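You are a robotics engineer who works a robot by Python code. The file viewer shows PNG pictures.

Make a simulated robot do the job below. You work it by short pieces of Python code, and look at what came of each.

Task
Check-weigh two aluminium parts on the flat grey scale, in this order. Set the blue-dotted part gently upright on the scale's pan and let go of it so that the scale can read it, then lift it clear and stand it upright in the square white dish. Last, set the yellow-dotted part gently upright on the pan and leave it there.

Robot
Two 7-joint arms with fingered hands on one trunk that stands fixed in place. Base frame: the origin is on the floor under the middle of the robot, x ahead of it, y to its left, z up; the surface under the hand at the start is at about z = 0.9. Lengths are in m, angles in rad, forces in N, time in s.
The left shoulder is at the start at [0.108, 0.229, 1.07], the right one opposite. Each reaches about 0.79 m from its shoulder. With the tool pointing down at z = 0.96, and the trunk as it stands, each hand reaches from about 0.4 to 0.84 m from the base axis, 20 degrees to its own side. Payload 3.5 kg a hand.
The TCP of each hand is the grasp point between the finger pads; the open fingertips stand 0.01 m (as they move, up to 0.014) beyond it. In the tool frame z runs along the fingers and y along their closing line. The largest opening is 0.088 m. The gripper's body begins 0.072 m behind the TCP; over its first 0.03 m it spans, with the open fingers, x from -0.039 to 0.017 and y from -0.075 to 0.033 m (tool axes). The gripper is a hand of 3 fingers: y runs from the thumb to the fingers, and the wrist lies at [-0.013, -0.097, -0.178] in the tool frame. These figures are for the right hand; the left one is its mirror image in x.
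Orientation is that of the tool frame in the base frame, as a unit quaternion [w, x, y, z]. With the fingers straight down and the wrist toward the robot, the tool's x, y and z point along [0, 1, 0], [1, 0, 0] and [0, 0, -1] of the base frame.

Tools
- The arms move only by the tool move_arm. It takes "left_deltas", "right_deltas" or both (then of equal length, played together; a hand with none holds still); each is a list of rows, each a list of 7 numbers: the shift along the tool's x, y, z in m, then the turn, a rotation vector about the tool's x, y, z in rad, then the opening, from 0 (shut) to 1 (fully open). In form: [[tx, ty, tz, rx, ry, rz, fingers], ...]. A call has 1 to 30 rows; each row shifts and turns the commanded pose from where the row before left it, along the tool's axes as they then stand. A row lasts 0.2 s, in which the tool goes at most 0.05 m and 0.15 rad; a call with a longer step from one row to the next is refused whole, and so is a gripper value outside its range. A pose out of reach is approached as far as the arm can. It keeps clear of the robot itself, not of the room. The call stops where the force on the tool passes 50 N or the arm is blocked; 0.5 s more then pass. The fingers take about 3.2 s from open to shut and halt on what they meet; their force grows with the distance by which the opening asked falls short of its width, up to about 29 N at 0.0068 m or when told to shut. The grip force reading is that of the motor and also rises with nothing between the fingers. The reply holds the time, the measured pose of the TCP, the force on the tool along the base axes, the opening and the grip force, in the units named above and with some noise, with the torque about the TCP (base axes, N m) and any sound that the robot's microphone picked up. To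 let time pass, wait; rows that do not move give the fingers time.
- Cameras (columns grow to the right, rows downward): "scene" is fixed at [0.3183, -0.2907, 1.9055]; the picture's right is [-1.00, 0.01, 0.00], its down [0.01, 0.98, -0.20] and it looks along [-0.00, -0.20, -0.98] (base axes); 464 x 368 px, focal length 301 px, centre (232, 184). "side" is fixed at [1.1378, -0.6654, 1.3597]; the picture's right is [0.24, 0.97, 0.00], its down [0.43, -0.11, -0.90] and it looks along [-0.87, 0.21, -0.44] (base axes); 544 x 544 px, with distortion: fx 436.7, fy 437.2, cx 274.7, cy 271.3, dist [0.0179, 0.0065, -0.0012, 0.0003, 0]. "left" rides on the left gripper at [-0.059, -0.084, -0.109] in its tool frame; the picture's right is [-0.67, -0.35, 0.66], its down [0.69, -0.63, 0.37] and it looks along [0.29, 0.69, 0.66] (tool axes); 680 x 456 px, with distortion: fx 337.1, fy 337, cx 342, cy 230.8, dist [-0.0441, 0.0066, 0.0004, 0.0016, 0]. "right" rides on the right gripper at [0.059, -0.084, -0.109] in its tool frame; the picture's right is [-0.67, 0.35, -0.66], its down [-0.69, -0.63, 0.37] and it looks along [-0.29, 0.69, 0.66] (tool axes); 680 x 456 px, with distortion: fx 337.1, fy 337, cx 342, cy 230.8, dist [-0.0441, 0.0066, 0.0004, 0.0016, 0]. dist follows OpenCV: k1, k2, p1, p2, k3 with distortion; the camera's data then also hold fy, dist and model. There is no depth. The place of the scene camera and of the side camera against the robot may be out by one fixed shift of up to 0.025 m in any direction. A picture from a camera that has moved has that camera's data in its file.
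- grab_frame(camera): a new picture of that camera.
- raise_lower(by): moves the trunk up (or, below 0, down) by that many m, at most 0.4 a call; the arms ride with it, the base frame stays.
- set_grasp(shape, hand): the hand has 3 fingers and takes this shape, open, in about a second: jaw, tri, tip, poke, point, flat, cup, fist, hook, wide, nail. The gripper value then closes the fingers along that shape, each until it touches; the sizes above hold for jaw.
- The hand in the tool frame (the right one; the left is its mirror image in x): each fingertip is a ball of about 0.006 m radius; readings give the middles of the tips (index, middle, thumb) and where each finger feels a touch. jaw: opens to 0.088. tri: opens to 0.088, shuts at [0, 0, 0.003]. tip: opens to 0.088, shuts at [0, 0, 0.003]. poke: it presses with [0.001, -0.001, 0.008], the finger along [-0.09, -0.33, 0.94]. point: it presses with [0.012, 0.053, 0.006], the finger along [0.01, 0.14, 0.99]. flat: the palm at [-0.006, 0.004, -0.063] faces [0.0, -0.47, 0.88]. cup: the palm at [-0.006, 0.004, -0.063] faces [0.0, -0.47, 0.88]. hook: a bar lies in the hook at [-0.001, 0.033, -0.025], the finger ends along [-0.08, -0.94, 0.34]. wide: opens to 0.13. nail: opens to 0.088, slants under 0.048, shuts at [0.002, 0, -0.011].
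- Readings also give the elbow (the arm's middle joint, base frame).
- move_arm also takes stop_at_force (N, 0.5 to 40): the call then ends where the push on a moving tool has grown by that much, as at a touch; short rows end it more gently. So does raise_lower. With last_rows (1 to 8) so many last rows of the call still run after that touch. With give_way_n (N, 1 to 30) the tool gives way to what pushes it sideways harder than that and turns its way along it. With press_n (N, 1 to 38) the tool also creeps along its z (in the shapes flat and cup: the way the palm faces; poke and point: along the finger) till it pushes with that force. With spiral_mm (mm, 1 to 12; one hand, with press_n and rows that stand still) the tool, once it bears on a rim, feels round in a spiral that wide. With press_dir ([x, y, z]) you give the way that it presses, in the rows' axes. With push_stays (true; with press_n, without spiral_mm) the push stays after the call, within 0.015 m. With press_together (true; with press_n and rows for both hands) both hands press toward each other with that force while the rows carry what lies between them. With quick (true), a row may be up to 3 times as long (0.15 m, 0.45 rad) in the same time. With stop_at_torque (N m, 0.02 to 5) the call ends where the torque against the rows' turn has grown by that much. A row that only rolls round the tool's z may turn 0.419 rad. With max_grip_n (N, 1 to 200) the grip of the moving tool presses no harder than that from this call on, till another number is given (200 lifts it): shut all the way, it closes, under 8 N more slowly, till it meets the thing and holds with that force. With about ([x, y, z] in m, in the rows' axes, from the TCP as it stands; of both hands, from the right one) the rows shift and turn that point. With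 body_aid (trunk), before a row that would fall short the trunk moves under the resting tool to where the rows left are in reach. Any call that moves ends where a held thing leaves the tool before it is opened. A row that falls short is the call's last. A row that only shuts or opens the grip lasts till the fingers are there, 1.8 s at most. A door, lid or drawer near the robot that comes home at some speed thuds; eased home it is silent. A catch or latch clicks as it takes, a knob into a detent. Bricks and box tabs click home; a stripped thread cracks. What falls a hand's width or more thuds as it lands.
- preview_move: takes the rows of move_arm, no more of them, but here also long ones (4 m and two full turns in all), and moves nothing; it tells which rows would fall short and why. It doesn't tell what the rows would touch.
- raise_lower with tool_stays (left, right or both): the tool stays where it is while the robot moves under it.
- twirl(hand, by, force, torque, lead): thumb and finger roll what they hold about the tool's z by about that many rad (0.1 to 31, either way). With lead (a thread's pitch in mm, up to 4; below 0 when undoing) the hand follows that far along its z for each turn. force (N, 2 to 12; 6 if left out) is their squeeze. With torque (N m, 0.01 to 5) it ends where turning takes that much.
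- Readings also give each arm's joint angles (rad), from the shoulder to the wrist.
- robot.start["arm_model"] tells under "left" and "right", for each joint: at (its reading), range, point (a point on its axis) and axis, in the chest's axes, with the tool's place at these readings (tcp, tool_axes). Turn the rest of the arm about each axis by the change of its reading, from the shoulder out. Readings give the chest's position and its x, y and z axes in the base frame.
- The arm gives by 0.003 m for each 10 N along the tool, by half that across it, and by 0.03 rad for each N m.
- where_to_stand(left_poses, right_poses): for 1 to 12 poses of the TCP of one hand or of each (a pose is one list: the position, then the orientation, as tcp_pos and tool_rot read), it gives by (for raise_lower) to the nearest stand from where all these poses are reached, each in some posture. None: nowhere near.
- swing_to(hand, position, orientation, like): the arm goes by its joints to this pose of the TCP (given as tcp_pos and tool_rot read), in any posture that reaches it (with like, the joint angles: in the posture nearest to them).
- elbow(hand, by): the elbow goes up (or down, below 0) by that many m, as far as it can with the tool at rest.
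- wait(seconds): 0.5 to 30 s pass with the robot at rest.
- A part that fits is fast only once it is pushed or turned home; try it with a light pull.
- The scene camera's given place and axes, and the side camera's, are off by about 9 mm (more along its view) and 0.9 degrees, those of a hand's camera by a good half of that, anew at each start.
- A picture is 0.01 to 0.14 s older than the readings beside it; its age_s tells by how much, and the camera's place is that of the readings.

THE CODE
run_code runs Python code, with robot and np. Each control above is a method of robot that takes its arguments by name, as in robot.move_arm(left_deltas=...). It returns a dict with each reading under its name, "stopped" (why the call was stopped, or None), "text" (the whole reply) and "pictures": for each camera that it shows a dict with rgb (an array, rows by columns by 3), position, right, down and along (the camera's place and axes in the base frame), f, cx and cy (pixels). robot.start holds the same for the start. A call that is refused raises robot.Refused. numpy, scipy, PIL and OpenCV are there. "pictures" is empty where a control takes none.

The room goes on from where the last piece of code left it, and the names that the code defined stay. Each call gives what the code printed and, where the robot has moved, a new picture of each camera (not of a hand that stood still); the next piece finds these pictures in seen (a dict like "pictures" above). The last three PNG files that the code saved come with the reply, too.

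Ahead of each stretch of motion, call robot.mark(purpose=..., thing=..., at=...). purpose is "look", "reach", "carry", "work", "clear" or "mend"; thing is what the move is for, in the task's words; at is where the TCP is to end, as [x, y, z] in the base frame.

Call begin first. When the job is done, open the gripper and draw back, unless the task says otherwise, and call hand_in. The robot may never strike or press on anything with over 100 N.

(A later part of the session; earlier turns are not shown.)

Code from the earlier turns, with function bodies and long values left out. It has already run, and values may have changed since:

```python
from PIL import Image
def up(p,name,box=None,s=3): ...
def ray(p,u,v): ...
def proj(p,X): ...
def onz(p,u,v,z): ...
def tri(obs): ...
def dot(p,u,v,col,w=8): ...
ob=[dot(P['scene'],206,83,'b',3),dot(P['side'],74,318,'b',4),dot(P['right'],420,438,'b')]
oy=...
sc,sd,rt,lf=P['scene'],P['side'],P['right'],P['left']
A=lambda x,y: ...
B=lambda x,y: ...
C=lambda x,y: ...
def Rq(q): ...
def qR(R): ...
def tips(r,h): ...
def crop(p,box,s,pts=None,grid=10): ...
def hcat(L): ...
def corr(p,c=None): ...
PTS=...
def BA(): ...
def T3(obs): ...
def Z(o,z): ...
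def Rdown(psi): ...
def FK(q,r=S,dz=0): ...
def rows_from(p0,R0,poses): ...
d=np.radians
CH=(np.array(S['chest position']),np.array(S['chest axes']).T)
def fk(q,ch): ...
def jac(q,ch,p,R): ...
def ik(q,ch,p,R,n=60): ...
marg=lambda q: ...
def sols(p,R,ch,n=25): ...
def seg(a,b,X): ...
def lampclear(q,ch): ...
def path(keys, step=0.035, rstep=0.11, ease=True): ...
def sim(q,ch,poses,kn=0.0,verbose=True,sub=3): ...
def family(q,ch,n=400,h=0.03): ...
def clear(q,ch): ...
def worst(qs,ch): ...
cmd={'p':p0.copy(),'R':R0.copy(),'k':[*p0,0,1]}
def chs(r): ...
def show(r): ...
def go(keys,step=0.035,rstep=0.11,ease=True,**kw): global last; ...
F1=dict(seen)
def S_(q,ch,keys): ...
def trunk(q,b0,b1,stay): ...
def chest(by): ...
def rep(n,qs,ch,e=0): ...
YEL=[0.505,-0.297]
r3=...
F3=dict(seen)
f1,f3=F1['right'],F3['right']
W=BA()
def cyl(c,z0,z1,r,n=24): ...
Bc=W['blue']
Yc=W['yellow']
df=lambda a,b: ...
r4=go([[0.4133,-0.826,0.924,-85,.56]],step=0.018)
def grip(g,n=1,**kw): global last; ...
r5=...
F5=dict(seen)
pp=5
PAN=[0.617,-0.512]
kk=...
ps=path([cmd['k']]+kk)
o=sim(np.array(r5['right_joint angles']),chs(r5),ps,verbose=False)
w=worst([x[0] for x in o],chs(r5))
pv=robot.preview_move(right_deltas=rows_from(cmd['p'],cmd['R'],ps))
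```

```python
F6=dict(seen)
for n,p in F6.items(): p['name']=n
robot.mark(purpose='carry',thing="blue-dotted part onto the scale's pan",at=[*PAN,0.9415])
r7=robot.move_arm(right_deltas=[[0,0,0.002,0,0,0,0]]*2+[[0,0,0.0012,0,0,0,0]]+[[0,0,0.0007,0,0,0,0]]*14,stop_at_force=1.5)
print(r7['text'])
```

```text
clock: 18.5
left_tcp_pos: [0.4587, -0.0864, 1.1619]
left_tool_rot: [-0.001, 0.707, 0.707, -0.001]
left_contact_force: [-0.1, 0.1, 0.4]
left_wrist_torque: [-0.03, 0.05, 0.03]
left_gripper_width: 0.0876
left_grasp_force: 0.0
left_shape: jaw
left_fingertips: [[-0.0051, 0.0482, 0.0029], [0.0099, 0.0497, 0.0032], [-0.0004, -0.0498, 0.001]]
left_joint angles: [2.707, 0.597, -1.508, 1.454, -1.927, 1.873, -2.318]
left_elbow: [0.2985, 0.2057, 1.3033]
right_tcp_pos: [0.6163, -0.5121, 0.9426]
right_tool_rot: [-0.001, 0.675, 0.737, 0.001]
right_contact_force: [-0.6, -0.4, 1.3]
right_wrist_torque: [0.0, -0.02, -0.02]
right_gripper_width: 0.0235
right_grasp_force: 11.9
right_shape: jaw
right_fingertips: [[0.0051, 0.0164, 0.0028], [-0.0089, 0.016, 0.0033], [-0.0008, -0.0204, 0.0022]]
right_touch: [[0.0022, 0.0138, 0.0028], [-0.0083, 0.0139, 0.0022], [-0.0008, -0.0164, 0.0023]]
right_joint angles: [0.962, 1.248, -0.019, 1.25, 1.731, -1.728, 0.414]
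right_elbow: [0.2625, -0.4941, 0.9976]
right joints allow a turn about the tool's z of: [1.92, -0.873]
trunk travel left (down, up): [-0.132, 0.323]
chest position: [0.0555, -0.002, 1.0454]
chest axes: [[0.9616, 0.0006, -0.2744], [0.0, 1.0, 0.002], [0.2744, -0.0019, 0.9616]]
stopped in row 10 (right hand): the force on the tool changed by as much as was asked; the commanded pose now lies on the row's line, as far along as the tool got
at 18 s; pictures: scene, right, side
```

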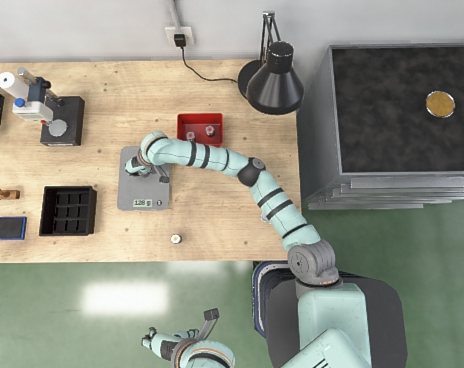

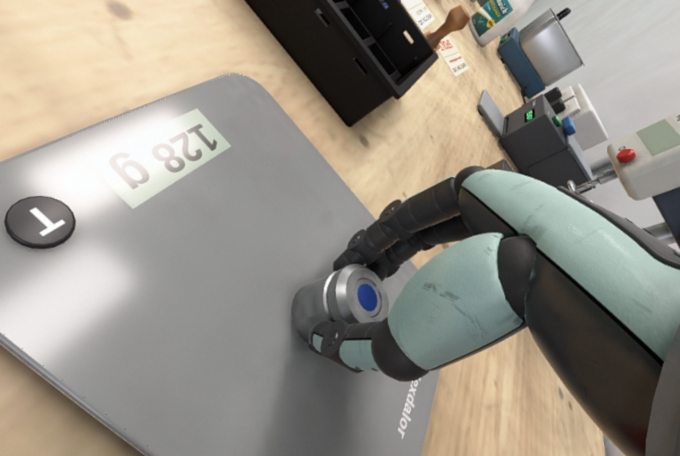

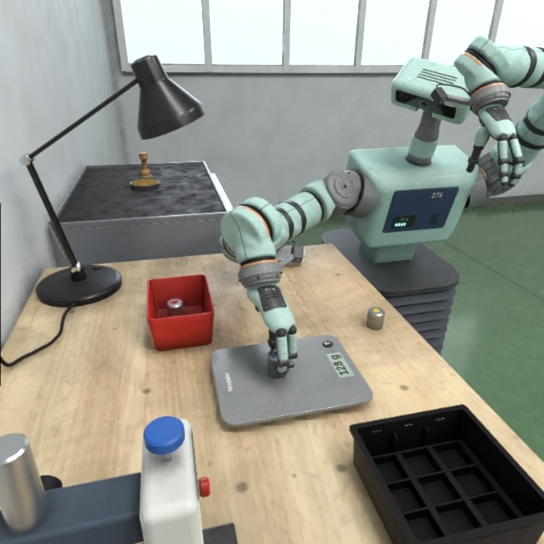

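```python
cmd.update(p=np.array([*PAN,0.9425]),k=[*PAN,0.9425,pp,0])
robot.mark(purpose='clear',thing='blue-dotted part, so that the scale can read it',at=[*PAN,0.9425])
r8=grip(0.68,1)
r9=robot.wait(seconds=3);show(r9)
g=robot.grab_frame(camera='side')['pictures']['side']
Image.fromarray(crop(g,(230,310,380,400),7)).save('a.png')
```

```text
{'stopped': None, 'clock': 19.9, 'right_tcp_pos': [0.6162, -0.5121, 0.9425], 'right_tool_rot': [-0.001, 0.675, 0.737, 0.0], 'right_contact_force': [-0.5, 0.6, -0.5], 'right_mean force': [0.09, 0.22, 0.06], 'right_wrist_torque': [-0.01, 0.02, -0.03], 'right_gripper_width': 0.0609, 'right_grasp_force': 0.0, 'right_shape': 'jaw', 'right_fingertips': [[0.0048, 0.0357, 0.0045], [-0.0087, 0.0352, 0.0036], [0.0001, -0.0369, 0.0028]], 'right_joint angles': [0.962, 1.248, -0.019, 1.25, 1.731, -1.73, 0.415], 'right_elbow': [0.2625, -0.4941, 0.9976], "right joints allow a turn about the tool's z of": [1.92, -0.873], 'trunk travel left (down, up)': [-0.132, 0.323], 'chest position': [0.0554, -0.0021, 1.0454]}
{'stopped': None, 'clock': 22.9, 'right_tcp_pos': [0.6162, -0.5121, 0.9425], 'right_tool_rot': [-0.001, 0.675, 0.737, 0.0], 'right_contact_force': [0.9, -0.4, 0.5], 'right_mean force': [-0.17, -0.01, -0.13], 'right_wrist_torque': [0.02, 0.04, 0.01], 'right_gripper_width': 0.061, 'right_grasp_force': 0.0, 'right_shape': 'jaw', 'right_fingertips': [[0.0048, 0.0357, 0.0045], [-0.0087, 0.0352, 0.0036], [0.0001, -0.0369, 0.0028]], 'right_joint angles': [0.962, 1.248, -0.019, 1.25, 1.731, -1.73, 0.415], 'right_elbow': [0.2625, -0.4941, 0.9976], 'trunk travel left (down, up)': [-0.132, 0.323], 'chest position': [0.0554, -0.0021, 1.0454]}
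at 23 s; pictures: scene, right, side, a.png
```

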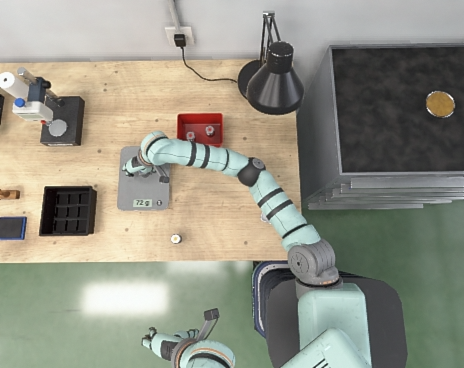

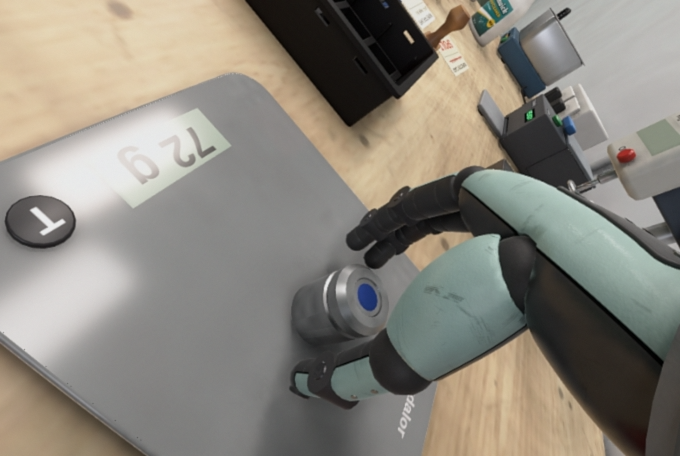

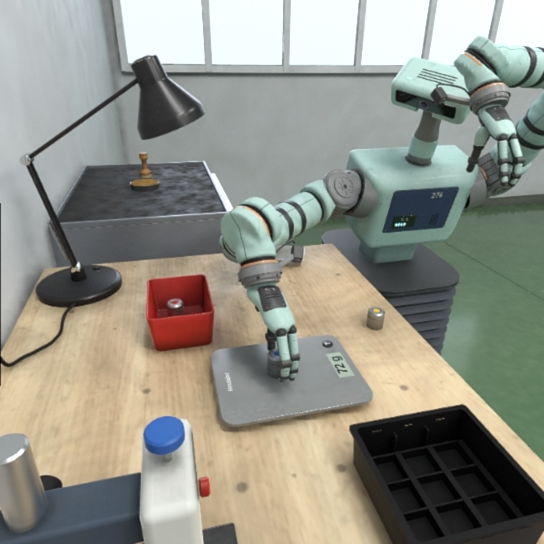

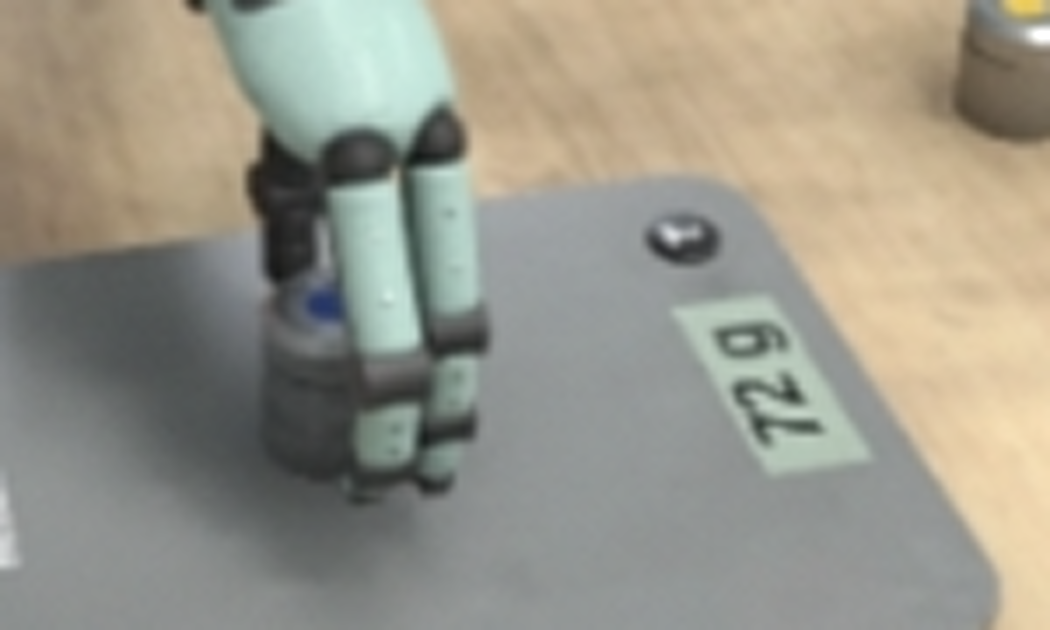

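```python
dc=np.array([T3(o)[0] for o in ([A(852,775),B(710,117)],[A(802,900),B(818,123)],[A(928,944),B(826,80)],[A(975,815),B(720,73)])]);print(dc,dc.mean(0))
DISH=[0.180,-0.382]
q=np.array(r9['right_joint angles'])
M=[0.585,-0.48,0.995,15,0]
q2,e=S_(q,CH,[cmd['k'],[*PAN,0.965,pp,0],M]);rep('lift',q2,CH,e)
for stay in (True,False):
  for by in (0.2,0.25,0.3):
    ch=chest(by);L=trunk(q2[-1],0,by,stay);q3=L[-1][0];print('stay',stay,'by',by,q3.round(2),{k:round(min(clear(*x)[k] for x in L),3) for k in('lamp','dish','table')})
    for pd in (75,95,115):
        z0=M[2]+(0 if stay else by)
        q4,e=S_(q3,ch,[[M[0],M[1],z0,M[3],0],[0.36,-0.40,0.995+.3*(z0-.995),15+.6*(pd-15),0],[*DISH,0.965,pd,0],[*DISH,0.925,pd,0]]);rep('dish %d'%pd,q4,ch,e)
        q5,e=S_(q4[-1],ch,[[*DISH,0.925,pd,0],[*DISH,0.97,pd,0],[0.35,-0.33,0.99,(pd+30)/2,0],[*YEL,0.97,30,0],[*YEL,0.923,30,0]]);rep('   yel',q5,ch,e)
        if pd==95:
            q6,e=S_(q5[-1],ch,[[*YEL,0.923,30,0],[*YEL,0.97,30,0],[*PAN,0.98,-5,0],[*PAN,0.94,-5,0]]);rep('   pan',q6,ch,e)
```

```text
[[ 0.2017 -0.4357  0.92  ]
 [ 0.2363 -0.3556  0.9216]
 [ 0.1577 -0.3257  0.9234]
 [ 0.1235 -0.4086  0.9237]] [ 0.1798 -0.3814  0.9222]
   lift e0.000 marg 0.91 [ 0.99  1.32  0.01  1.35  1.96 -1.88  0.43] [ 0.25 -0.5   1.02] {'bin': 0.054, 'table': 0.06, 'dish': 0.045}
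stay True by 0.2 [ 0.64  0.93 -0.1   1.11  1.54 -1.46  0.02] {'lamp': np.float64(0.109), 'dish': np.float64(0.061), 'table': np.float64(0.079)}
   dish 75 e0.000 marg 0.22 [-0.68  0.8   0.52  2.24  2.21 -1.86 -0.69] [-0.12 -0.45  1.08] {'cab': 0.047}
      yel e0.000 marg 0.21 [ 0.34  0.8  -0.23  1.74  1.37 -1.42  0.27] [ 0.16 -0.44  1.04] {'cab': 0.067}
   dish 95 e0.000 marg 0.28 [-0.59  0.91  0.42  2.18  2.37 -2.04 -0.82] [-0.09 -0.48  1.08] {'lamp': 0.068, 'cab': 0.053}
      yel e0.000 marg 0.28 [ 0.34  0.78 -0.21  1.74  1.37 -1.43  0.27] [ 0.16 -0.44  1.04] {'dish': 0.069}
      pan e0.000 marg 0.72 [ 0.72  0.82 -0.13  0.85  1.2  -1.21  0.17] [ 0.24 -0.43  1.11] {}
   dish 115 e0.000 marg 0.23 [-0.49  1.01  0.3   2.15  2.5  -2.23 -0.92] [-0.05 -0.5   1.09] {'lamp': 0.068, 'cab': 0.062}
      yel e0.000 marg 0.24 [ 0.33  0.76 -0.2   1.74  1.36 -1.46  0.27] [ 0.16 -0.44  1.04] {'dish': 0.065}
stay True by 0.25 [ 0.6   0.87 -0.1   1.04  1.48 -1.34 -0.09] {'lamp': np.float64(0.097), 'dish': np.float64(0.066), 'table': np.float64(0.084)}
   dish 75 e0.000 marg 0.30 [-0.68  0.81  0.37  2.14  2.07 -1.69 -0.87] [-0.12 -0.45  1.12] {'lamp': 0.068}
      yel e0.000 marg 0.28 [ 0.29  0.7  -0.22  1.65  1.27 -1.33  0.14] [ 0.15 -0.42  1.07] {}
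   dish 95 e0.000 marg 0.36 [-0.58  0.89  0.28  2.08  2.21 -1.9  -0.99] [-0.09 -0.47  1.13] {'lamp': 0.064}
      yel e0.000 marg 0.35 [ 0.29  0.69 -0.21  1.65  1.27 -1.34  0.14] [ 0.15 -0.42  1.07] {}
      pan e0.000 marg 0.67 [ 0.72  0.74 -0.09  0.7   1.13 -1.08  0.02] [ 0.25 -0.42  1.15] {}
   dish 115 e0.000 marg 0.39 [-0.47  0.97  0.17  2.05  2.31 -2.11 -1.09] [-0.05 -0.49  1.13] {'lamp': 0.063}
      yel e0.000 marg 0.39 [ 0.28  0.67 -0.19  1.65  1.27 -1.36  0.13] [ 0.15 -0.42  1.06] {}
stay True by 0.3 [ 0.59  0.8  -0.1   0.93  1.43 -1.23 -0.22] {'lamp': np.float64(0.088), 'dish': np.float64(0.068), 'table': np.float64(0.085)}
   dish 75 e0.000 marg 0.41 [-0.65  0.8   0.23  2.01  1.96 -1.55 -1.02] [-0.11 -0.45  1.17] {'lamp': 0.064}
      yel e0.000 marg 0.37 [ 0.26  0.61 -0.21  1.52  1.2  -1.22 -0.01] [ 0.14 -0.4   1.1 ] {}
   dish 95 e0.000 marg 0.46 [-0.55  0.87  0.16  1.96  2.08 -1.78 -1.15] [-0.08 -0.47  1.16] {'lamp': 0.06}
      yel e0.000 marg 0.44 [ 0.26  0.59 -0.19  1.52  1.19 -1.24 -0.02] [ 0.14 -0.4   1.1 ] {}
      pan e0.000 marg 0.35 [ 0.81  0.66 -0.04  0.39  1.1  -0.88 -0.25] [ 0.28 -0.39  1.2 ] {}
   dish 115 e0.000 marg 0.49 [-0.44  0.92  0.05  1.93  2.16 -2.   -1.24] [-0.05 -0.48  1.16] {'lamp': 0.057}
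      yel e0.000 marg 0.48 [ 0.25  0.57 -0.17  1.52  1.18 -1.26 -0.03] [ 0.14 -0.4   1.09] {}
stay False by 0.2 [ 1.05  1.1  -0.18  1.04  1.8  -1.88  0.29] {'lamp': np.float64(0.05), 'dish': np.float64(0.072), 'table': np.float64(0.091)}
   dish 75 e0.000 marg 0.22 [-0.58  0.65  0.58  2.24  2.28 -2.14 -0.53] [-0.11 -0.42  1.04] {'lamp': 0.013, 'cab': 0.018}
      yel e0.000 marg 0.21 [ 0.31  0.59 -0.03  1.74  1.32 -1.64  0.22] [ 0.16 -0.4   1.  ] {'table': 0.055, 'cab': 0.019, 'dish': 0.034}
   dish 95 e0.000 marg 0.25 [-0.51  0.77  0.48  2.18  2.46 -2.31 -0.64] [-0.08 -0.45  1.05] {'lamp': 0.015, 'cab': 0.021}
      yel e0.000 marg 0.28 [ 0.31  0.56 -0.01  1.74  1.31 -1.66  0.21] [ 0.16 -0.39  1.  ] {'table': 0.051, 'cab': 0.028, 'dish': 0.03}
      pan e0.000 marg 0.72 [ 0.72  0.71  0.11  0.85  1.04 -1.31  0.11] [ 0.25 -0.41  1.09] {'table': 0.065, 'dish': 0.044}
   dish 115 e0.000 marg 0.09 [-0.44  0.88  0.35  2.15  2.61 -2.48 -0.73] [-0.05 -0.48  1.06] {'lamp': 0.017, 'cab': 0.033}
      yel e0.000 marg 0.14 [ 0.31  0.53  0.02  1.74  1.31 -1.69  0.2 ] [ 0.16 -0.39  1.  ] {'table': 0.047, 'cab': 0.042, 'dish': 0.026}
stay False by 0.25 [ 1.05  1.1  -0.18  1.04  1.8  -1.88  0.29] {'lamp': np.float64(0.049), 'dish': np.float64(0.079), 'table': np.float64(0.099)}
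   dish 75 e0.000 marg 0.27 [-0.59  0.59  0.48  2.14  2.11 -2.03 -0.72] [-0.11 -0.41  1.07] {'lamp': -0.003, 'cab': 0.045}
      yel e0.000 marg 0.27 [ 0.27  0.48  0.    1.64  1.21 -1.55  0.05] [ 0.15 -0.37  1.03] {'cab': 0.043, 'dish': 0.063}
   dish 95 e0.000 marg 0.34 [-0.51  0.69  0.39  2.09  2.28 -2.24 -0.81] [-0.08 -0.43  1.08] {'lamp': -0.002, 'cab': 0.047}
      yel e0.000 marg 0.34 [ 0.27  0.45  0.03  1.64  1.2  -1.57  0.04] [ 0.15 -0.37  1.03] {'cab': 0.049, 'dish': 0.059}
      pan e0.000 marg 0.67 [ 0.72  0.65  0.17  0.71  0.94 -1.16 -0.04] [ 0.26 -0.4   1.14] {'dish': 0.068}
   dish 115 e0.000 marg 0.26 [-0.43  0.79  0.27  2.06  2.42 -2.44 -0.88] [-0.05 -0.46  1.09] {'lamp': -0.001, 'cab': 0.056}
      yel e0.000 marg 0.33 [ 0.27  0.42  0.06  1.65  1.19 -1.6   0.03] [ 0.15 -0.36  1.03] {'cab': 0.06, 'dish': 0.056}
stay False by 0.3 [ 1.05  1.1  -0.18  1.04  1.8  -1.88  0.29] {'lamp': np.float64(0.049), 'dish': np.float64(0.084), 'table': np.float64(0.104)}
   dish 75 e0.000 marg 0.35 [-0.57  0.55  0.38  2.02  1.97 -1.92 -0.9 ] [-0.11 -0.4   1.11] {'lamp': -0.007}
      yel e0.000 marg 0.37 [ 0.24  0.39  0.03  1.52  1.11 -1.43 -0.12] [ 0.14 -0.35  1.07] {}
   dish 95 e0.000 marg 0.41 [-0.49  0.63  0.31  1.96  2.11 -2.15 -0.98] [-0.08 -0.42  1.11] {'lamp': -0.008}
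      yel e0.000 marg 0.43 [ 0.24  0.36  0.06  1.52  1.1  -1.45 -0.14] [ 0.14 -0.34  1.07] {}
      pan e0.000 marg 0.35 [ 0.81  0.61  0.22  0.39  0.89 -0.92 -0.29] [ 0.28 -0.38  1.2 ] {}
   dish 115 e0.000 marg 0.41 [-0.4   0.7   0.21  1.94  2.24 -2.38 -1.05] [-0.05 -0.44  1.12] {'lamp': -0.008}
      yel e0.000 marg 0.47 [ 0.25  0.33  0.1   1.52  1.09 -1.48 -0.15] [ 0.14 -0.34  1.06] {}
at 23 s; pictures: none, as the robot has not moved
```

```python
robot.mark(purpose='reach',thing='blue-dotted part on the pan',at=[*PAN,0.9425])
r10=grip(0,2,max_grip_n=12)
if r10['right_grasp_force']>9 and 0.02<r10['right_gripper_width']<0.032 and len(r10.get('right_touch',[]))==3:
    robot.mark(purpose='carry',thing='blue-dotted part to the square white dish',at=[*DISH,0.927])
    r11=go([[*PAN,0.965,pp,0],M],step=0.03)
    if r11['stopped'] is None:
        r12=robot.raise_lower(by=0.25,tool_stays='right');print(r12['text'])
```

```text
{'stopped': None, 'clock': 25.2, 'right_tcp_pos': [0.6162, -0.5121, 0.9423], 'right_tool_rot': [-0.001, 0.675, 0.737, 0.0], 'right_contact_force': [0.7, -0.4, 0.3], 'right_mean force': [-0.16, -0.12, -0.04], 'right_wrist_torque': [-0.01, -0.03, 0.01], 'right_gripper_width': 0.0243, 'right_grasp_force': 8.2, 'right_shape': 'jaw', 'right_fingertips': [[0.0051, 0.0148, 0.0038], [-0.0103, 0.0163, 0.0027], [0.0001, -0.0207, 0.0017]], 'right_touch': [[0.0025, 0.0125, 0.0032], [-0.0083, 0.0115, 0.0035], [-0.001, -0.017, 0.0019]], 'right_joint angles': [0.962, 1.248, -0.019, 1.251, 1.731, -1.728, 0.415], 'right_elbow': [0.2625, -0.4941, 0.9976], "right joints allow a turn about the tool's z of": [1.92, -0.873], 'trunk travel left (down, up)': [-0.132, 0.323], 'chest position': [0.0555, -0.0021, 1.0454]}
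at 25 s; pictures: scene, right, side
```

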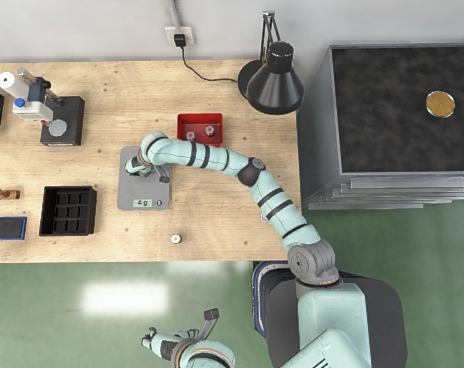

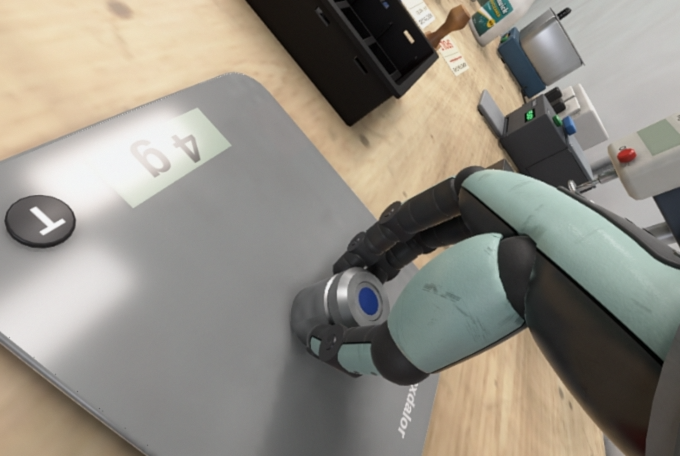

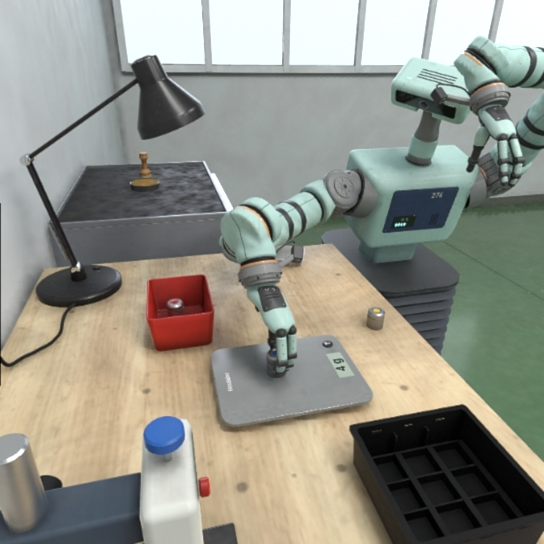

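```python
robot.mark(purpose='carry',thing='blue-dotted part to the square white dish',at=[*DISH,0.927])
r11=go([[*PAN,0.965,pp,0],M],step=0.03)
if r11['stopped'] is None and r11['right_grasp_force']>6:
    r12=robot.raise_lower(by=0.25,tool_stays='right');print(r12['text'])
```

```text
{'stopped': None, 'clock': 26.6, 'right_tcp_pos': [0.585, -0.4804, 0.9944], 'right_tool_rot': [0.001, 0.611, 0.791, -0.002], 'right_contact_force': [-0.3, -1.3, -0.7], 'right_wrist_torque': [0.04, 0.01, -0.02], 'right_gripper_width': 0.0229, 'right_grasp_force': 12.2, 'right_shape': 'jaw', 'right_fingertips': [[0.0044, 0.0139, 0.004], [-0.01, 0.016, 0.0036], [0.0001, -0.0207, 0.0017]], 'right_touch': [[0.0028, 0.0105, 0.0028], [-0.0089, 0.0126, 0.0035], [-0.0009, -0.0168, 0.0023]], 'right_joint angles': [0.97, 1.339, 0.007, 1.375, 1.965, -1.869, 0.442], 'right_elbow': [0.2489, -0.5035, 1.0162], "right joints allow a turn about the tool's z of": [1.92, -1.047], 'trunk travel left (down, up)': [-0.132, 0.323], 'chest position': [0.0554, -0.0021, 1.0454]}
clock: 31.0
left_tcp_pos: [0.4603, -0.0868, 1.4113]
left_tool_rot: [-0.004, 0.707, 0.707, -0.001]
left_contact_force: [-0.3, 0.7, -0.4]
left_wrist_torque: [-0.01, 0.02, -0.01]
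left_gripper_width: 0.0876
left_grasp_force: 0.0
left_shape: jaw
left_fingertips: [[-0.0051, 0.0482, 0.0029], [0.0099, 0.0497, 0.0032], [-0.0004, -0.0498, 0.001]]
left_joint angles: [2.431, 0.464, -1.679, 1.222, -1.744, 1.621, -2.407]
left_elbow: [0.231, 0.1842, 1.5592]
right_tcp_pos: [0.5859, -0.48, 0.9917]
right_tool_rot: [0.0, 0.611, 0.791, -0.002]
right_contact_force: [0.0, -0.9, -1.1]
right_wrist_torque: [0.0, 0.0, -0.01]
right_gripper_width: 0.023
right_grasp_force: 11.6
right_shape: jaw
right_fingertips: [[0.0044, 0.0139, 0.004], [-0.0093, 0.0167, 0.003], [0.0001, -0.0207, 0.0017]]
right_touch: [[0.0039, 0.0109, 0.0031], [-0.0073, 0.0121, 0.0033], [-0.0011, -0.0169, 0.0027]]
right_joint angles: [0.698, 0.801, -0.105, 0.857, 1.421, -1.267, -0.209]
right_elbow: [0.2172, -0.4306, 1.1744]
trunk travel left (down, up): [-0.382, 0.073]
chest position: [-0.0204, -0.0026, 1.3072]
chest axes: [[0.9998, 0.0, -0.018], [0.0, 1.0, 0.002], [0.018, -0.002, 0.9998]]
at 31 s; pictures: scene, right, left, side
```

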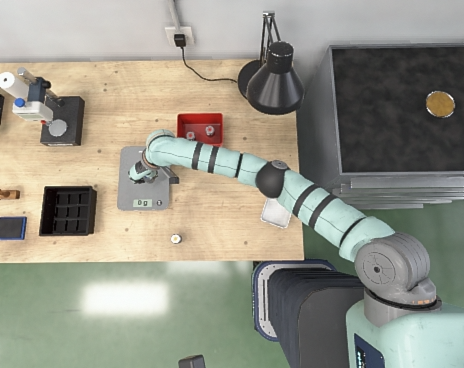

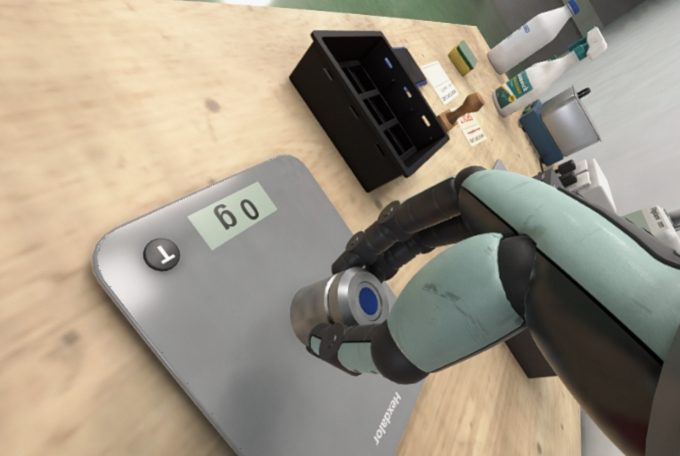

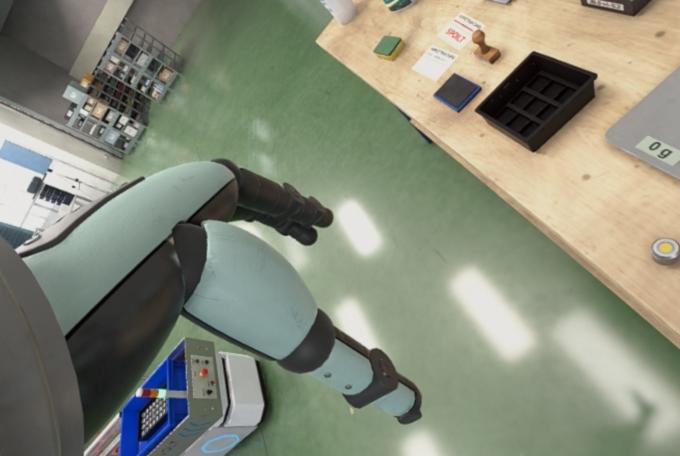

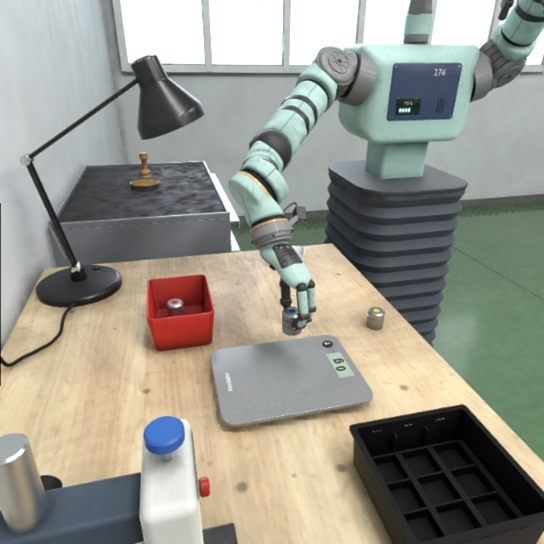

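```python
def cmdpos(r):
    t=np.array(robot.preview_move(right_deltas=[[0,0,0,0,0,0,cmd['k'][4]]])['right fingertips at the last pose, as now bent (base frame)'])
    return (t-np.array(r['right_fingertips'])@cmd['R'].T).mean(0)
pc=cmdpos(r12);print(pc)
cmd.update(p=pc,k=[*pc,15,0])
pd=105;DT=[0.177,-0.379]
kk=[[0.37,-0.40,0.985,62,0],[0.21,-0.38,0.968,100,0],[*DT,0.952,pd,0]]
ps=path([cmd['k']]+kk)
o=sim(np.array(r12['right_joint angles']),chs(r12),ps,verbose=False);w=worst([x[0] for x in o],chs(r12));print(len(ps),w,o[-1],min(marg(x[0]) for x in o))
pv=robot.preview_move(right_deltas=rows_from(cmd['p'],cmd['R'],ps+[([*DT,0.922],Rdown(d(pd)),0)]));print(pv['text'])
if min(w.values())>0.03 and 'every row' in pv['text']:
    robot.mark(purpose='carry',thing='blue-dotted part to the square white dish',at=[*DT,0.927])
    r13=go(kk)
```

```text
[ 0.5851 -0.4793  0.9942]
17 {'lamp': 0.074, 'bin': 0.131, 'table': 0.136, 'cab': 0.115, 'dish': 0.115, 'scale': 0.161, 'yellow': 0.209, 'fbin': 0.117} (array([-0.4582,  0.9945,  0.1759,  2.0389,  2.2603, -1.9328, -1.0532]), np.float64(3.47041695479319e-05), np.float64(0.10522573774764866), array([-0.0703, -0.4922,  1.1609])) 0.47441166571142235
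every row is in reach
right fingertips at the last pose, as now bent (base frame): [[0.169, -0.367, 0.919], [0.182, -0.362, 0.919], [0.183, -0.4, 0.92]]
{'stopped': None, 'clock': 34.8, 'right_tcp_pos': [0.1786, -0.3797, 0.9523], 'right_tool_rot': [-0.002, -0.13, 0.991, 0.001], 'right_contact_force': [-0.1, -1.1, -0.3], 'right_wrist_torque': [0.0, 0.03, 0.0], 'right_gripper_width': 0.0238, 'right_grasp_force': 11.9, 'right_shape': 'jaw', 'right_fingertips': [[0.0044, 0.0139, 0.004], [-0.0093, 0.0167, 0.003], [0.0001, -0.0207, 0.0017]], 'right_touch': [[0.0039, 0.0106, 0.0038], [-0.0085, 0.0115, 0.0025], [-0.0012, -0.0173, 0.0015]], 'right_joint angles': [-0.45, 1.002, 0.171, 2.04, 2.264, -1.927, -1.045], 'right_elbow': [-0.0686, -0.4919, 1.1631], "right joints allow a turn about the tool's z of": [1.92, -2.793], 'trunk travel left (down, up)': [-0.382, 0.073], 'chest position': [-0.0251, -0.0016, 1.3064]}
at 35 s; pictures: scene, right, side
```

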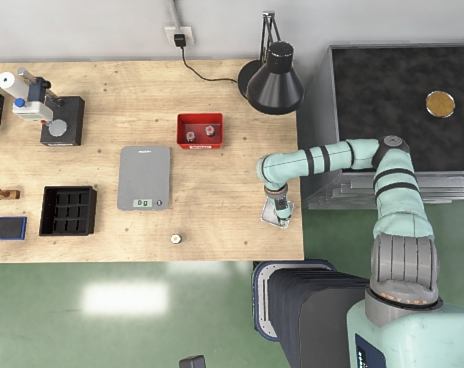

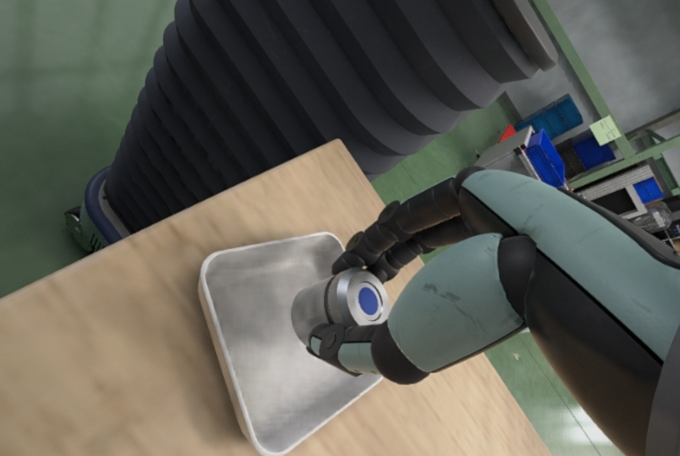

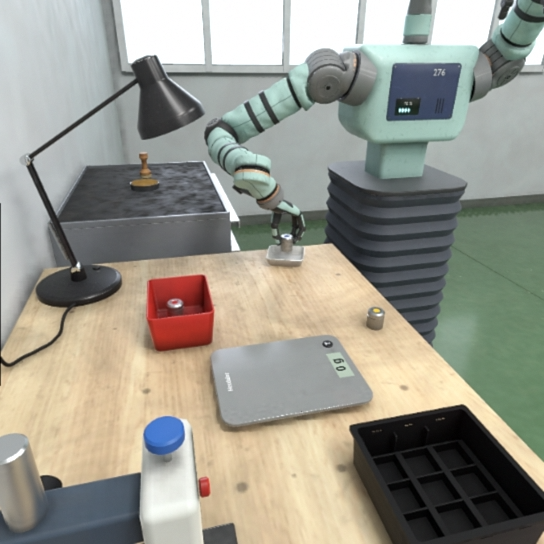

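```python
F13=dict(seen)
for n,p in F13.items(): p['name']=n
f=F13['right']
cs=np.array([Z((f,u,v),0.9215) for u,v in((331,234),(205,258),(267,455))]);ctr=(cs[0]+cs[2])/2;print(cs,ctr)
part=np.array(r13['right_tcp_pos'])+Rq(r13['right_tool_rot'])@[-0.002,-0.003,0];print(part)
if np.linalg.norm((ctr-part)[:2])<0.006:
    robot.mark(purpose='carry',thing='blue-dotted part into the square white dish',at=[*DT,0.926])
    dz=[0.004,0.005,0.005,0.003,0.002,0.0015]+[0.0008]*14
    r14=robot.move_arm(right_deltas=[[0,0,z,0,0,0,0] for z in dz],stop_at_force=1.5);show(r14)
```

```text
[[ 0.1564 -0.3304  0.9215]
 [ 0.1284 -0.4051  0.9215]
 [ 0.2073 -0.4349  0.9215]] [ 0.1819 -0.3826  0.9215]
[ 0.1813 -0.3821  0.9523]
{'stopped': "stopped in row 13 (right hand): the force on the tool changed by as much as was asked; the commanded pose now lies on the row's line, as far along as the tool got", 'clock': 37.9, 'right_tcp_pos': [0.1772, -0.3788, 0.928], 'right_tool_rot': [-0.002, -0.13, 0.991, 0.001], 'right_contact_force': [-0.2, -0.1, -0.8], 'right_wrist_torque': [0.03, -0.02, 0.0], 'right_gripper_width': 0.0238, 'right_grasp_force': 11.6, 'right_shape': 'jaw', 'right_fingertips': [[0.0044, 0.0139, 0.004], [-0.0095, 0.0142, 0.0025], [0.0001, -0.0207, 0.0017]], 'right_touch': [[0.0046, 0.0108, 0.0028], [-0.0093, 0.0124, 0.0025], [-0.0006, -0.0161, 0.0017]], 'right_joint angles': [-0.433, 0.951, 0.129, 1.986, 2.199, -1.923, -1.094], 'right_elbow': [-0.0696, -0.4852, 1.1494], "right joints allow a turn about the tool's z of": [2.269, -2.793], 'trunk travel left (down, up)': [-0.381, 0.073], 'chest position': [-0.025, -0.0016, 1.3064]}
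at 38 s; pictures: scene, right, side
```

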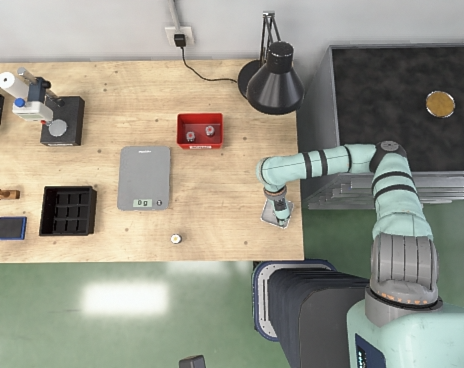

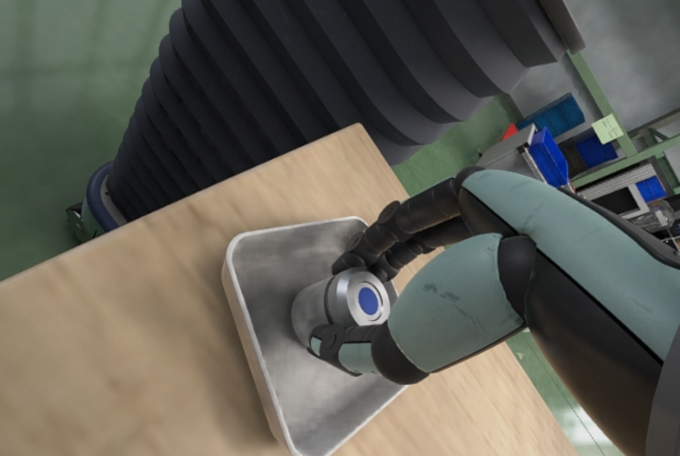

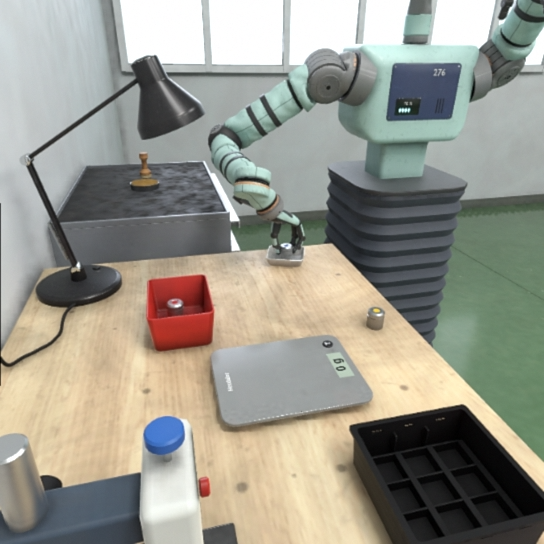

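```python
r15=robot.wait(seconds=1);show(r15);print(cmdpos(r15))
```

```text
{'stopped': None, 'clock': 38.9, 'right_tcp_pos': [0.1772, -0.3788, 0.928], 'right_tool_rot': [-0.002, -0.13, 0.991, 0.001], 'right_contact_force': [0.6, -0.6, 0.4], 'right_mean force': [-0.09, -0.1, -0.35], 'right_wrist_torque': [-0.03, -0.01, 0.01], 'right_gripper_width': 0.0238, 'right_grasp_force': 12.1, 'right_shape': 'jaw', 'right_fingertips': [[0.0044, 0.0139, 0.004], [-0.0095, 0.0142, 0.0025], [0.0001, -0.0207, 0.0017]], 'right_touch': [[0.0041, 0.0109, 0.003], [-0.0091, 0.0123, 0.0034], [-0.0005, -0.0165, 0.0023]], 'right_joint angles': [-0.433, 0.951, 0.129, 1.986, 2.199, -1.923, -1.093], 'right_elbow': [-0.0696, -0.4852, 1.1494], 'trunk travel left (down, up)': [-0.381, 0.073], 'chest position': [-0.025, -0.0015, 1.3064]}
[ 0.1774 -0.3795  0.9271]
at 39 s; pictures: scene, side
```

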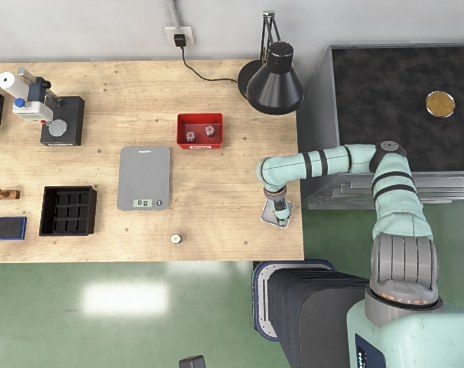

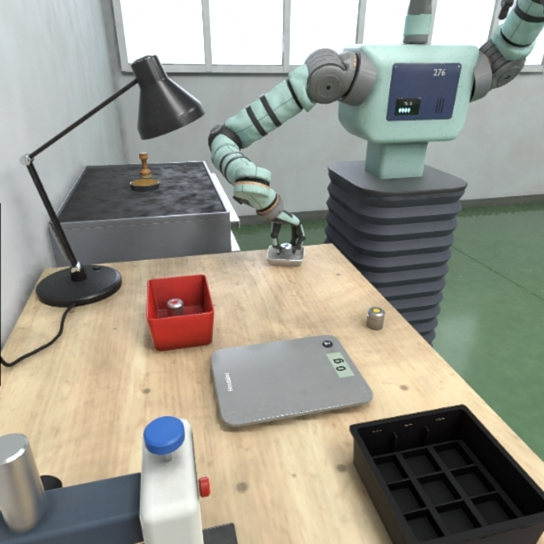

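```python
cmd.update(p=np.array([*DT,0.9273]),k=[*DT,0.9273,pd,0])
py=20
YT=(W['yellow']+Rdown(d(py))@[0.002,0.0005,0])[:2];print(YT)
kk=[[*DT,0.962,pd,.58],[0.24,-0.365,0.985,90,.62],[0.44,-0.312,0.985,32,.66],[*YT,0.965,py,.66]]
k0=[*DT,0.927,pd,.54]
ps=path([k0]+kk)
rest=path([kk[-1],[*YT,0.924,py,.6]])+path([[*YT,0.924,py,.6],[*YT,0.955,py,.6],[0.56,-0.40,0.98,2,0.6],[*PAN,0.952,-15,.6],[*PAN,0.938,-15,.6]])
o=sim(np.array(r15['right_joint angles']),chs(r15),ps+rest,verbose=False);w=worst([x[0] for x in o],chs(r15));print(len(ps),w,o[-1],min(marg(x[0]) for x in o))
pv=robot.preview_move(right_deltas=rows_from(cmd['p'],cmd['R'],(ps+rest)[::-2][::-1]));print(pv['text'])
if min(w.values())>0.03 and 'every row' in pv['text']:
    robot.mark(purpose='clear',thing='blue-dotted part in the dish',at=[*DT,0.927])
    r16=robot.move_arm(right_deltas=[[0,0,0.0003,0,0,0,0],[0,0,0,0,0,0,.54]]);show(r16)
    cmd.update(p=np.array(k0[:3]),k=list(k0))
    if r16['right_gripper_width']>0.042 and not r16.get('right_touch'):
        robot.mark(purpose='reach',thing='yellow-dotted part',at=[float(YT[0]),float(YT[1]),0.924])
        r17=go(kk)
```

```text
[ 0.5048 -0.296 ]
17 {'lamp': 0.082, 'bin': 0.092, 'table': 0.108, 'cab': 0.097, 'dish': 0.1, 'scale': 0.104, 'yellow': 0.08, 'fbin': 0.123} (array([ 0.9872,  0.6434, -0.1014,  0.1905,  0.9562, -0.7831, -0.0603]), np.float64(0.0017554333629151888), np.float64(0.14729643340999993), array([ 0.2802, -0.3707,  1.2136])) 0.15559911445732497
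every row is in reach
right fingertips at the last pose, as now bent (base frame): [[0.632, -0.511, 0.935], [0.63, -0.525, 0.935], [0.597, -0.507, 0.936]]
{'stopped': None, 'clock': 40.4, 'right_tcp_pos': [0.1774, -0.378, 0.9269], 'right_tool_rot': [-0.002, -0.13, 0.991, 0.001], 'right_contact_force': [0.9, -0.4, -0.5], 'right_wrist_torque': [0.01, 0.04, 0.01], 'right_gripper_width': 0.0465, 'right_grasp_force': 0.0, 'right_shape': 'jaw', 'right_fingertips': [[0.0049, 0.0293, 0.0034], [-0.009, 0.0297, 0.0026], [0.0003, -0.0307, 0.002]], 'right_joint angles': [-0.433, 0.949, 0.127, 1.988, 2.196, -1.922, -1.093], 'right_elbow': [-0.0696, -0.4852, 1.1494], "right joints allow a turn about the tool's z of": [2.269, -2.793], 'trunk travel left (down, up)': [-0.381, 0.073], 'chest position': [-0.0251, -0.0015, 1.3064]}
{'stopped': None, 'clock': 44.1, 'right_tcp_pos': [0.5056, -0.2969, 0.965], 'right_tool_rot': [-0.002, 0.573, 0.82, -0.002], 'right_contact_force': [0.0, 0.4, -0.1], 'right_wrist_torque': [0.0, 0.05, -0.04], 'right_gripper_width': 0.056, 'right_grasp_force': 0.0, 'right_shape': 'jaw', 'right_fingertips': [[0.0059, 0.0343, 0.0022], [-0.0101, 0.0341, 0.0032], [0.0004, -0.035, 0.0015]], 'right_joint angles': [0.356, 0.663, -0.201, 1.662, 1.148, -1.407, 0.379], 'right_elbow': [0.1421, -0.4152, 1.0944], "right joints allow a turn about the tool's z of": [2.793, -2.094], 'trunk travel left (down, up)': [-0.381, 0.073], 'chest position': [-0.0214, -0.0015, 1.3076]}
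at 44 s; pictures: scene, right, side
```

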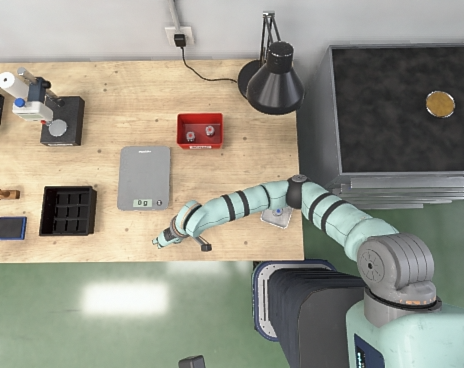

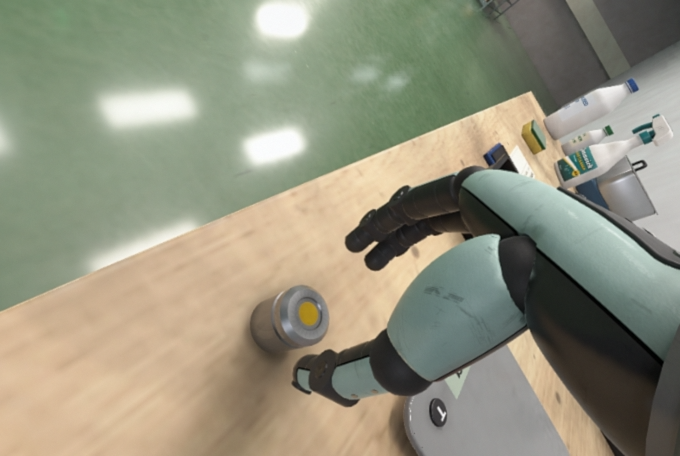

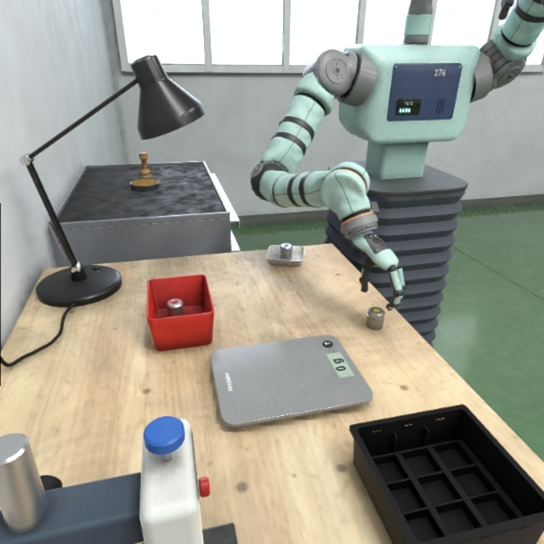

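```python
F17=dict(seen)
for n,p in F17.items(): p['name']=n
f=F17['right']
od=dot(f,309,314,'y',16);print(od[1:],Z(od,0.9355),Z(od,0.937))
PTS['yellow'].append(od);W=BA()
YT2=(W['yellow']+Rdown(d(py))@[0.002,0.0005,0])[:2];print(YT2)
if np.linalg.norm(YT2-YT)<0.004:
    robot.mark(purpose='reach',thing='yellow-dotted part',at=[float(YT2[0]),float(YT2[1]),0.924])
    r18=go([[*YT2,0.924,py,.56]],step=0.018)
    if r18['stopped'] is None and np.linalg.norm(r18['right_contact_force'])<3:
        r19=grip(0,3,max_grip_n=12)
```

```text
(np.float64(308.19274129746833), np.float64(313.35977056962025)) [ 0.5067 -0.2983  0.9355] [ 0.5056 -0.2979  0.937 ]
scene [ 0.0013  0.0204  0.0125  0.0017 -0.0111 -0.0009]
side [ 0.0159  0.003   0.0155  0.0014  0.0035 -0.0054]
right [-0.006  -0.0029 -0.0026 -0.0058  0.0101  0.0113]
left [-0.0008  0.003  -0.0006  0.0018  0.0103 -0.0053]
blue [ 0.4116 -0.8274  0.9378] [0.0006 0.0008 0.0012]
yellow [ 0.5058 -0.2978  0.9361] [0.0006 0.0004 0.0007]
tare [ 0.564  -0.4133  0.9215] [0.0008 0.0006 0.0009]
disp [ 0.6192 -0.4139  0.9193] [0.0008 0.0006 0.0009]
logo [ 0.6199 -0.5887  0.9204] [0.001  0.0008 0.0011]
k1 [ 0.6724 -0.3293  0.9027] [0.0009 0.0006 0.0008]
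k2 [ 0.5904 -0.7088  0.9029] [0.001  0.0009 0.001 ]
k3 [ 0.2852 -0.284   0.9028] [0.0017 0.0012 0.001 ]
binc1 [ 0.4986 -0.5956  0.9719] [0.0018 0.0014 0.0018]
binc3 [ 0.3593 -0.7005  0.971 ] [0.0014 0.0017 0.002 ]
red1 [ 0.4643 -0.637   0.9401] [0.0022 0.0023 0.0037]
red2 [ 0.3996 -0.6558  0.9416] [0.0018 0.001  0.0016]
table 0.9027816962115087 rms 0.579562585549663 1.9865891091778272
[ 0.5055 -0.2958]
{'stopped': None, 'clock': 45.2, 'right_tcp_pos': [0.5058, -0.2953, 0.9242], 'right_tool_rot': [0.0, 0.573, 0.82, -0.002], 'right_contact_force': [0.0, 0.2, 0.4], 'right_wrist_torque': [-0.01, 0.04, 0.0], 'right_gripper_width': 0.0487, 'right_grasp_force': 0.0, 'right_shape': 'jaw', 'right_fingertips': [[0.0049, 0.0296, 0.0031], [-0.0087, 0.0308, 0.0035], [-0.0003, -0.0311, 0.0021]], 'right_joint angles': [0.333, 0.618, -0.225, 1.566, 1.077, -1.281, 0.279], 'right_elbow': [0.1367, -0.4038, 1.0827], "right joints allow a turn about the tool's z of": [2.618, -1.745], 'trunk travel left (down, up)': [-0.381, 0.073], 'chest position': [-0.0217, -0.0017, 1.3076]}
{'stopped': None, 'clock': 47.2, 'right_tcp_pos': [0.5059, -0.2954, 0.9242], 'right_tool_rot': [0.0, 0.573, 0.82, -0.002], 'right_contact_force': [-0.2, 0.6, 0.3], 'right_mean force': [0.14, -0.07, 0.14], 'right_wrist_torque': [0.01, -0.03, -0.02], 'right_gripper_width': 0.0244, 'right_grasp_force': 12.4, 'right_shape': 'jaw', 'right_fingertips': [[0.0054, 0.0173, 0.0024], [-0.0097, 0.0168, 0.0028], [0.0, -0.0189, 0.002]], 'right_touch': [[0.0044, 0.0138, 0.0033], [-0.0075, 0.0144, 0.0031], [-0.0002, -0.0156, 0.0019]], 'right_joint angles': [0.333, 0.618, -0.225, 1.567, 1.075, -1.281, 0.279], 'right_elbow': [0.1405, -0.4017, 1.0786], "right joints allow a turn about the tool's z of": [2.618, -1.745], 'trunk travel left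 (down, up)': [-0.381, 0.073], 'chest position': [-0.0216, -0.0017, 1.3076]}
at 47 s; pictures: scene, right, side
```

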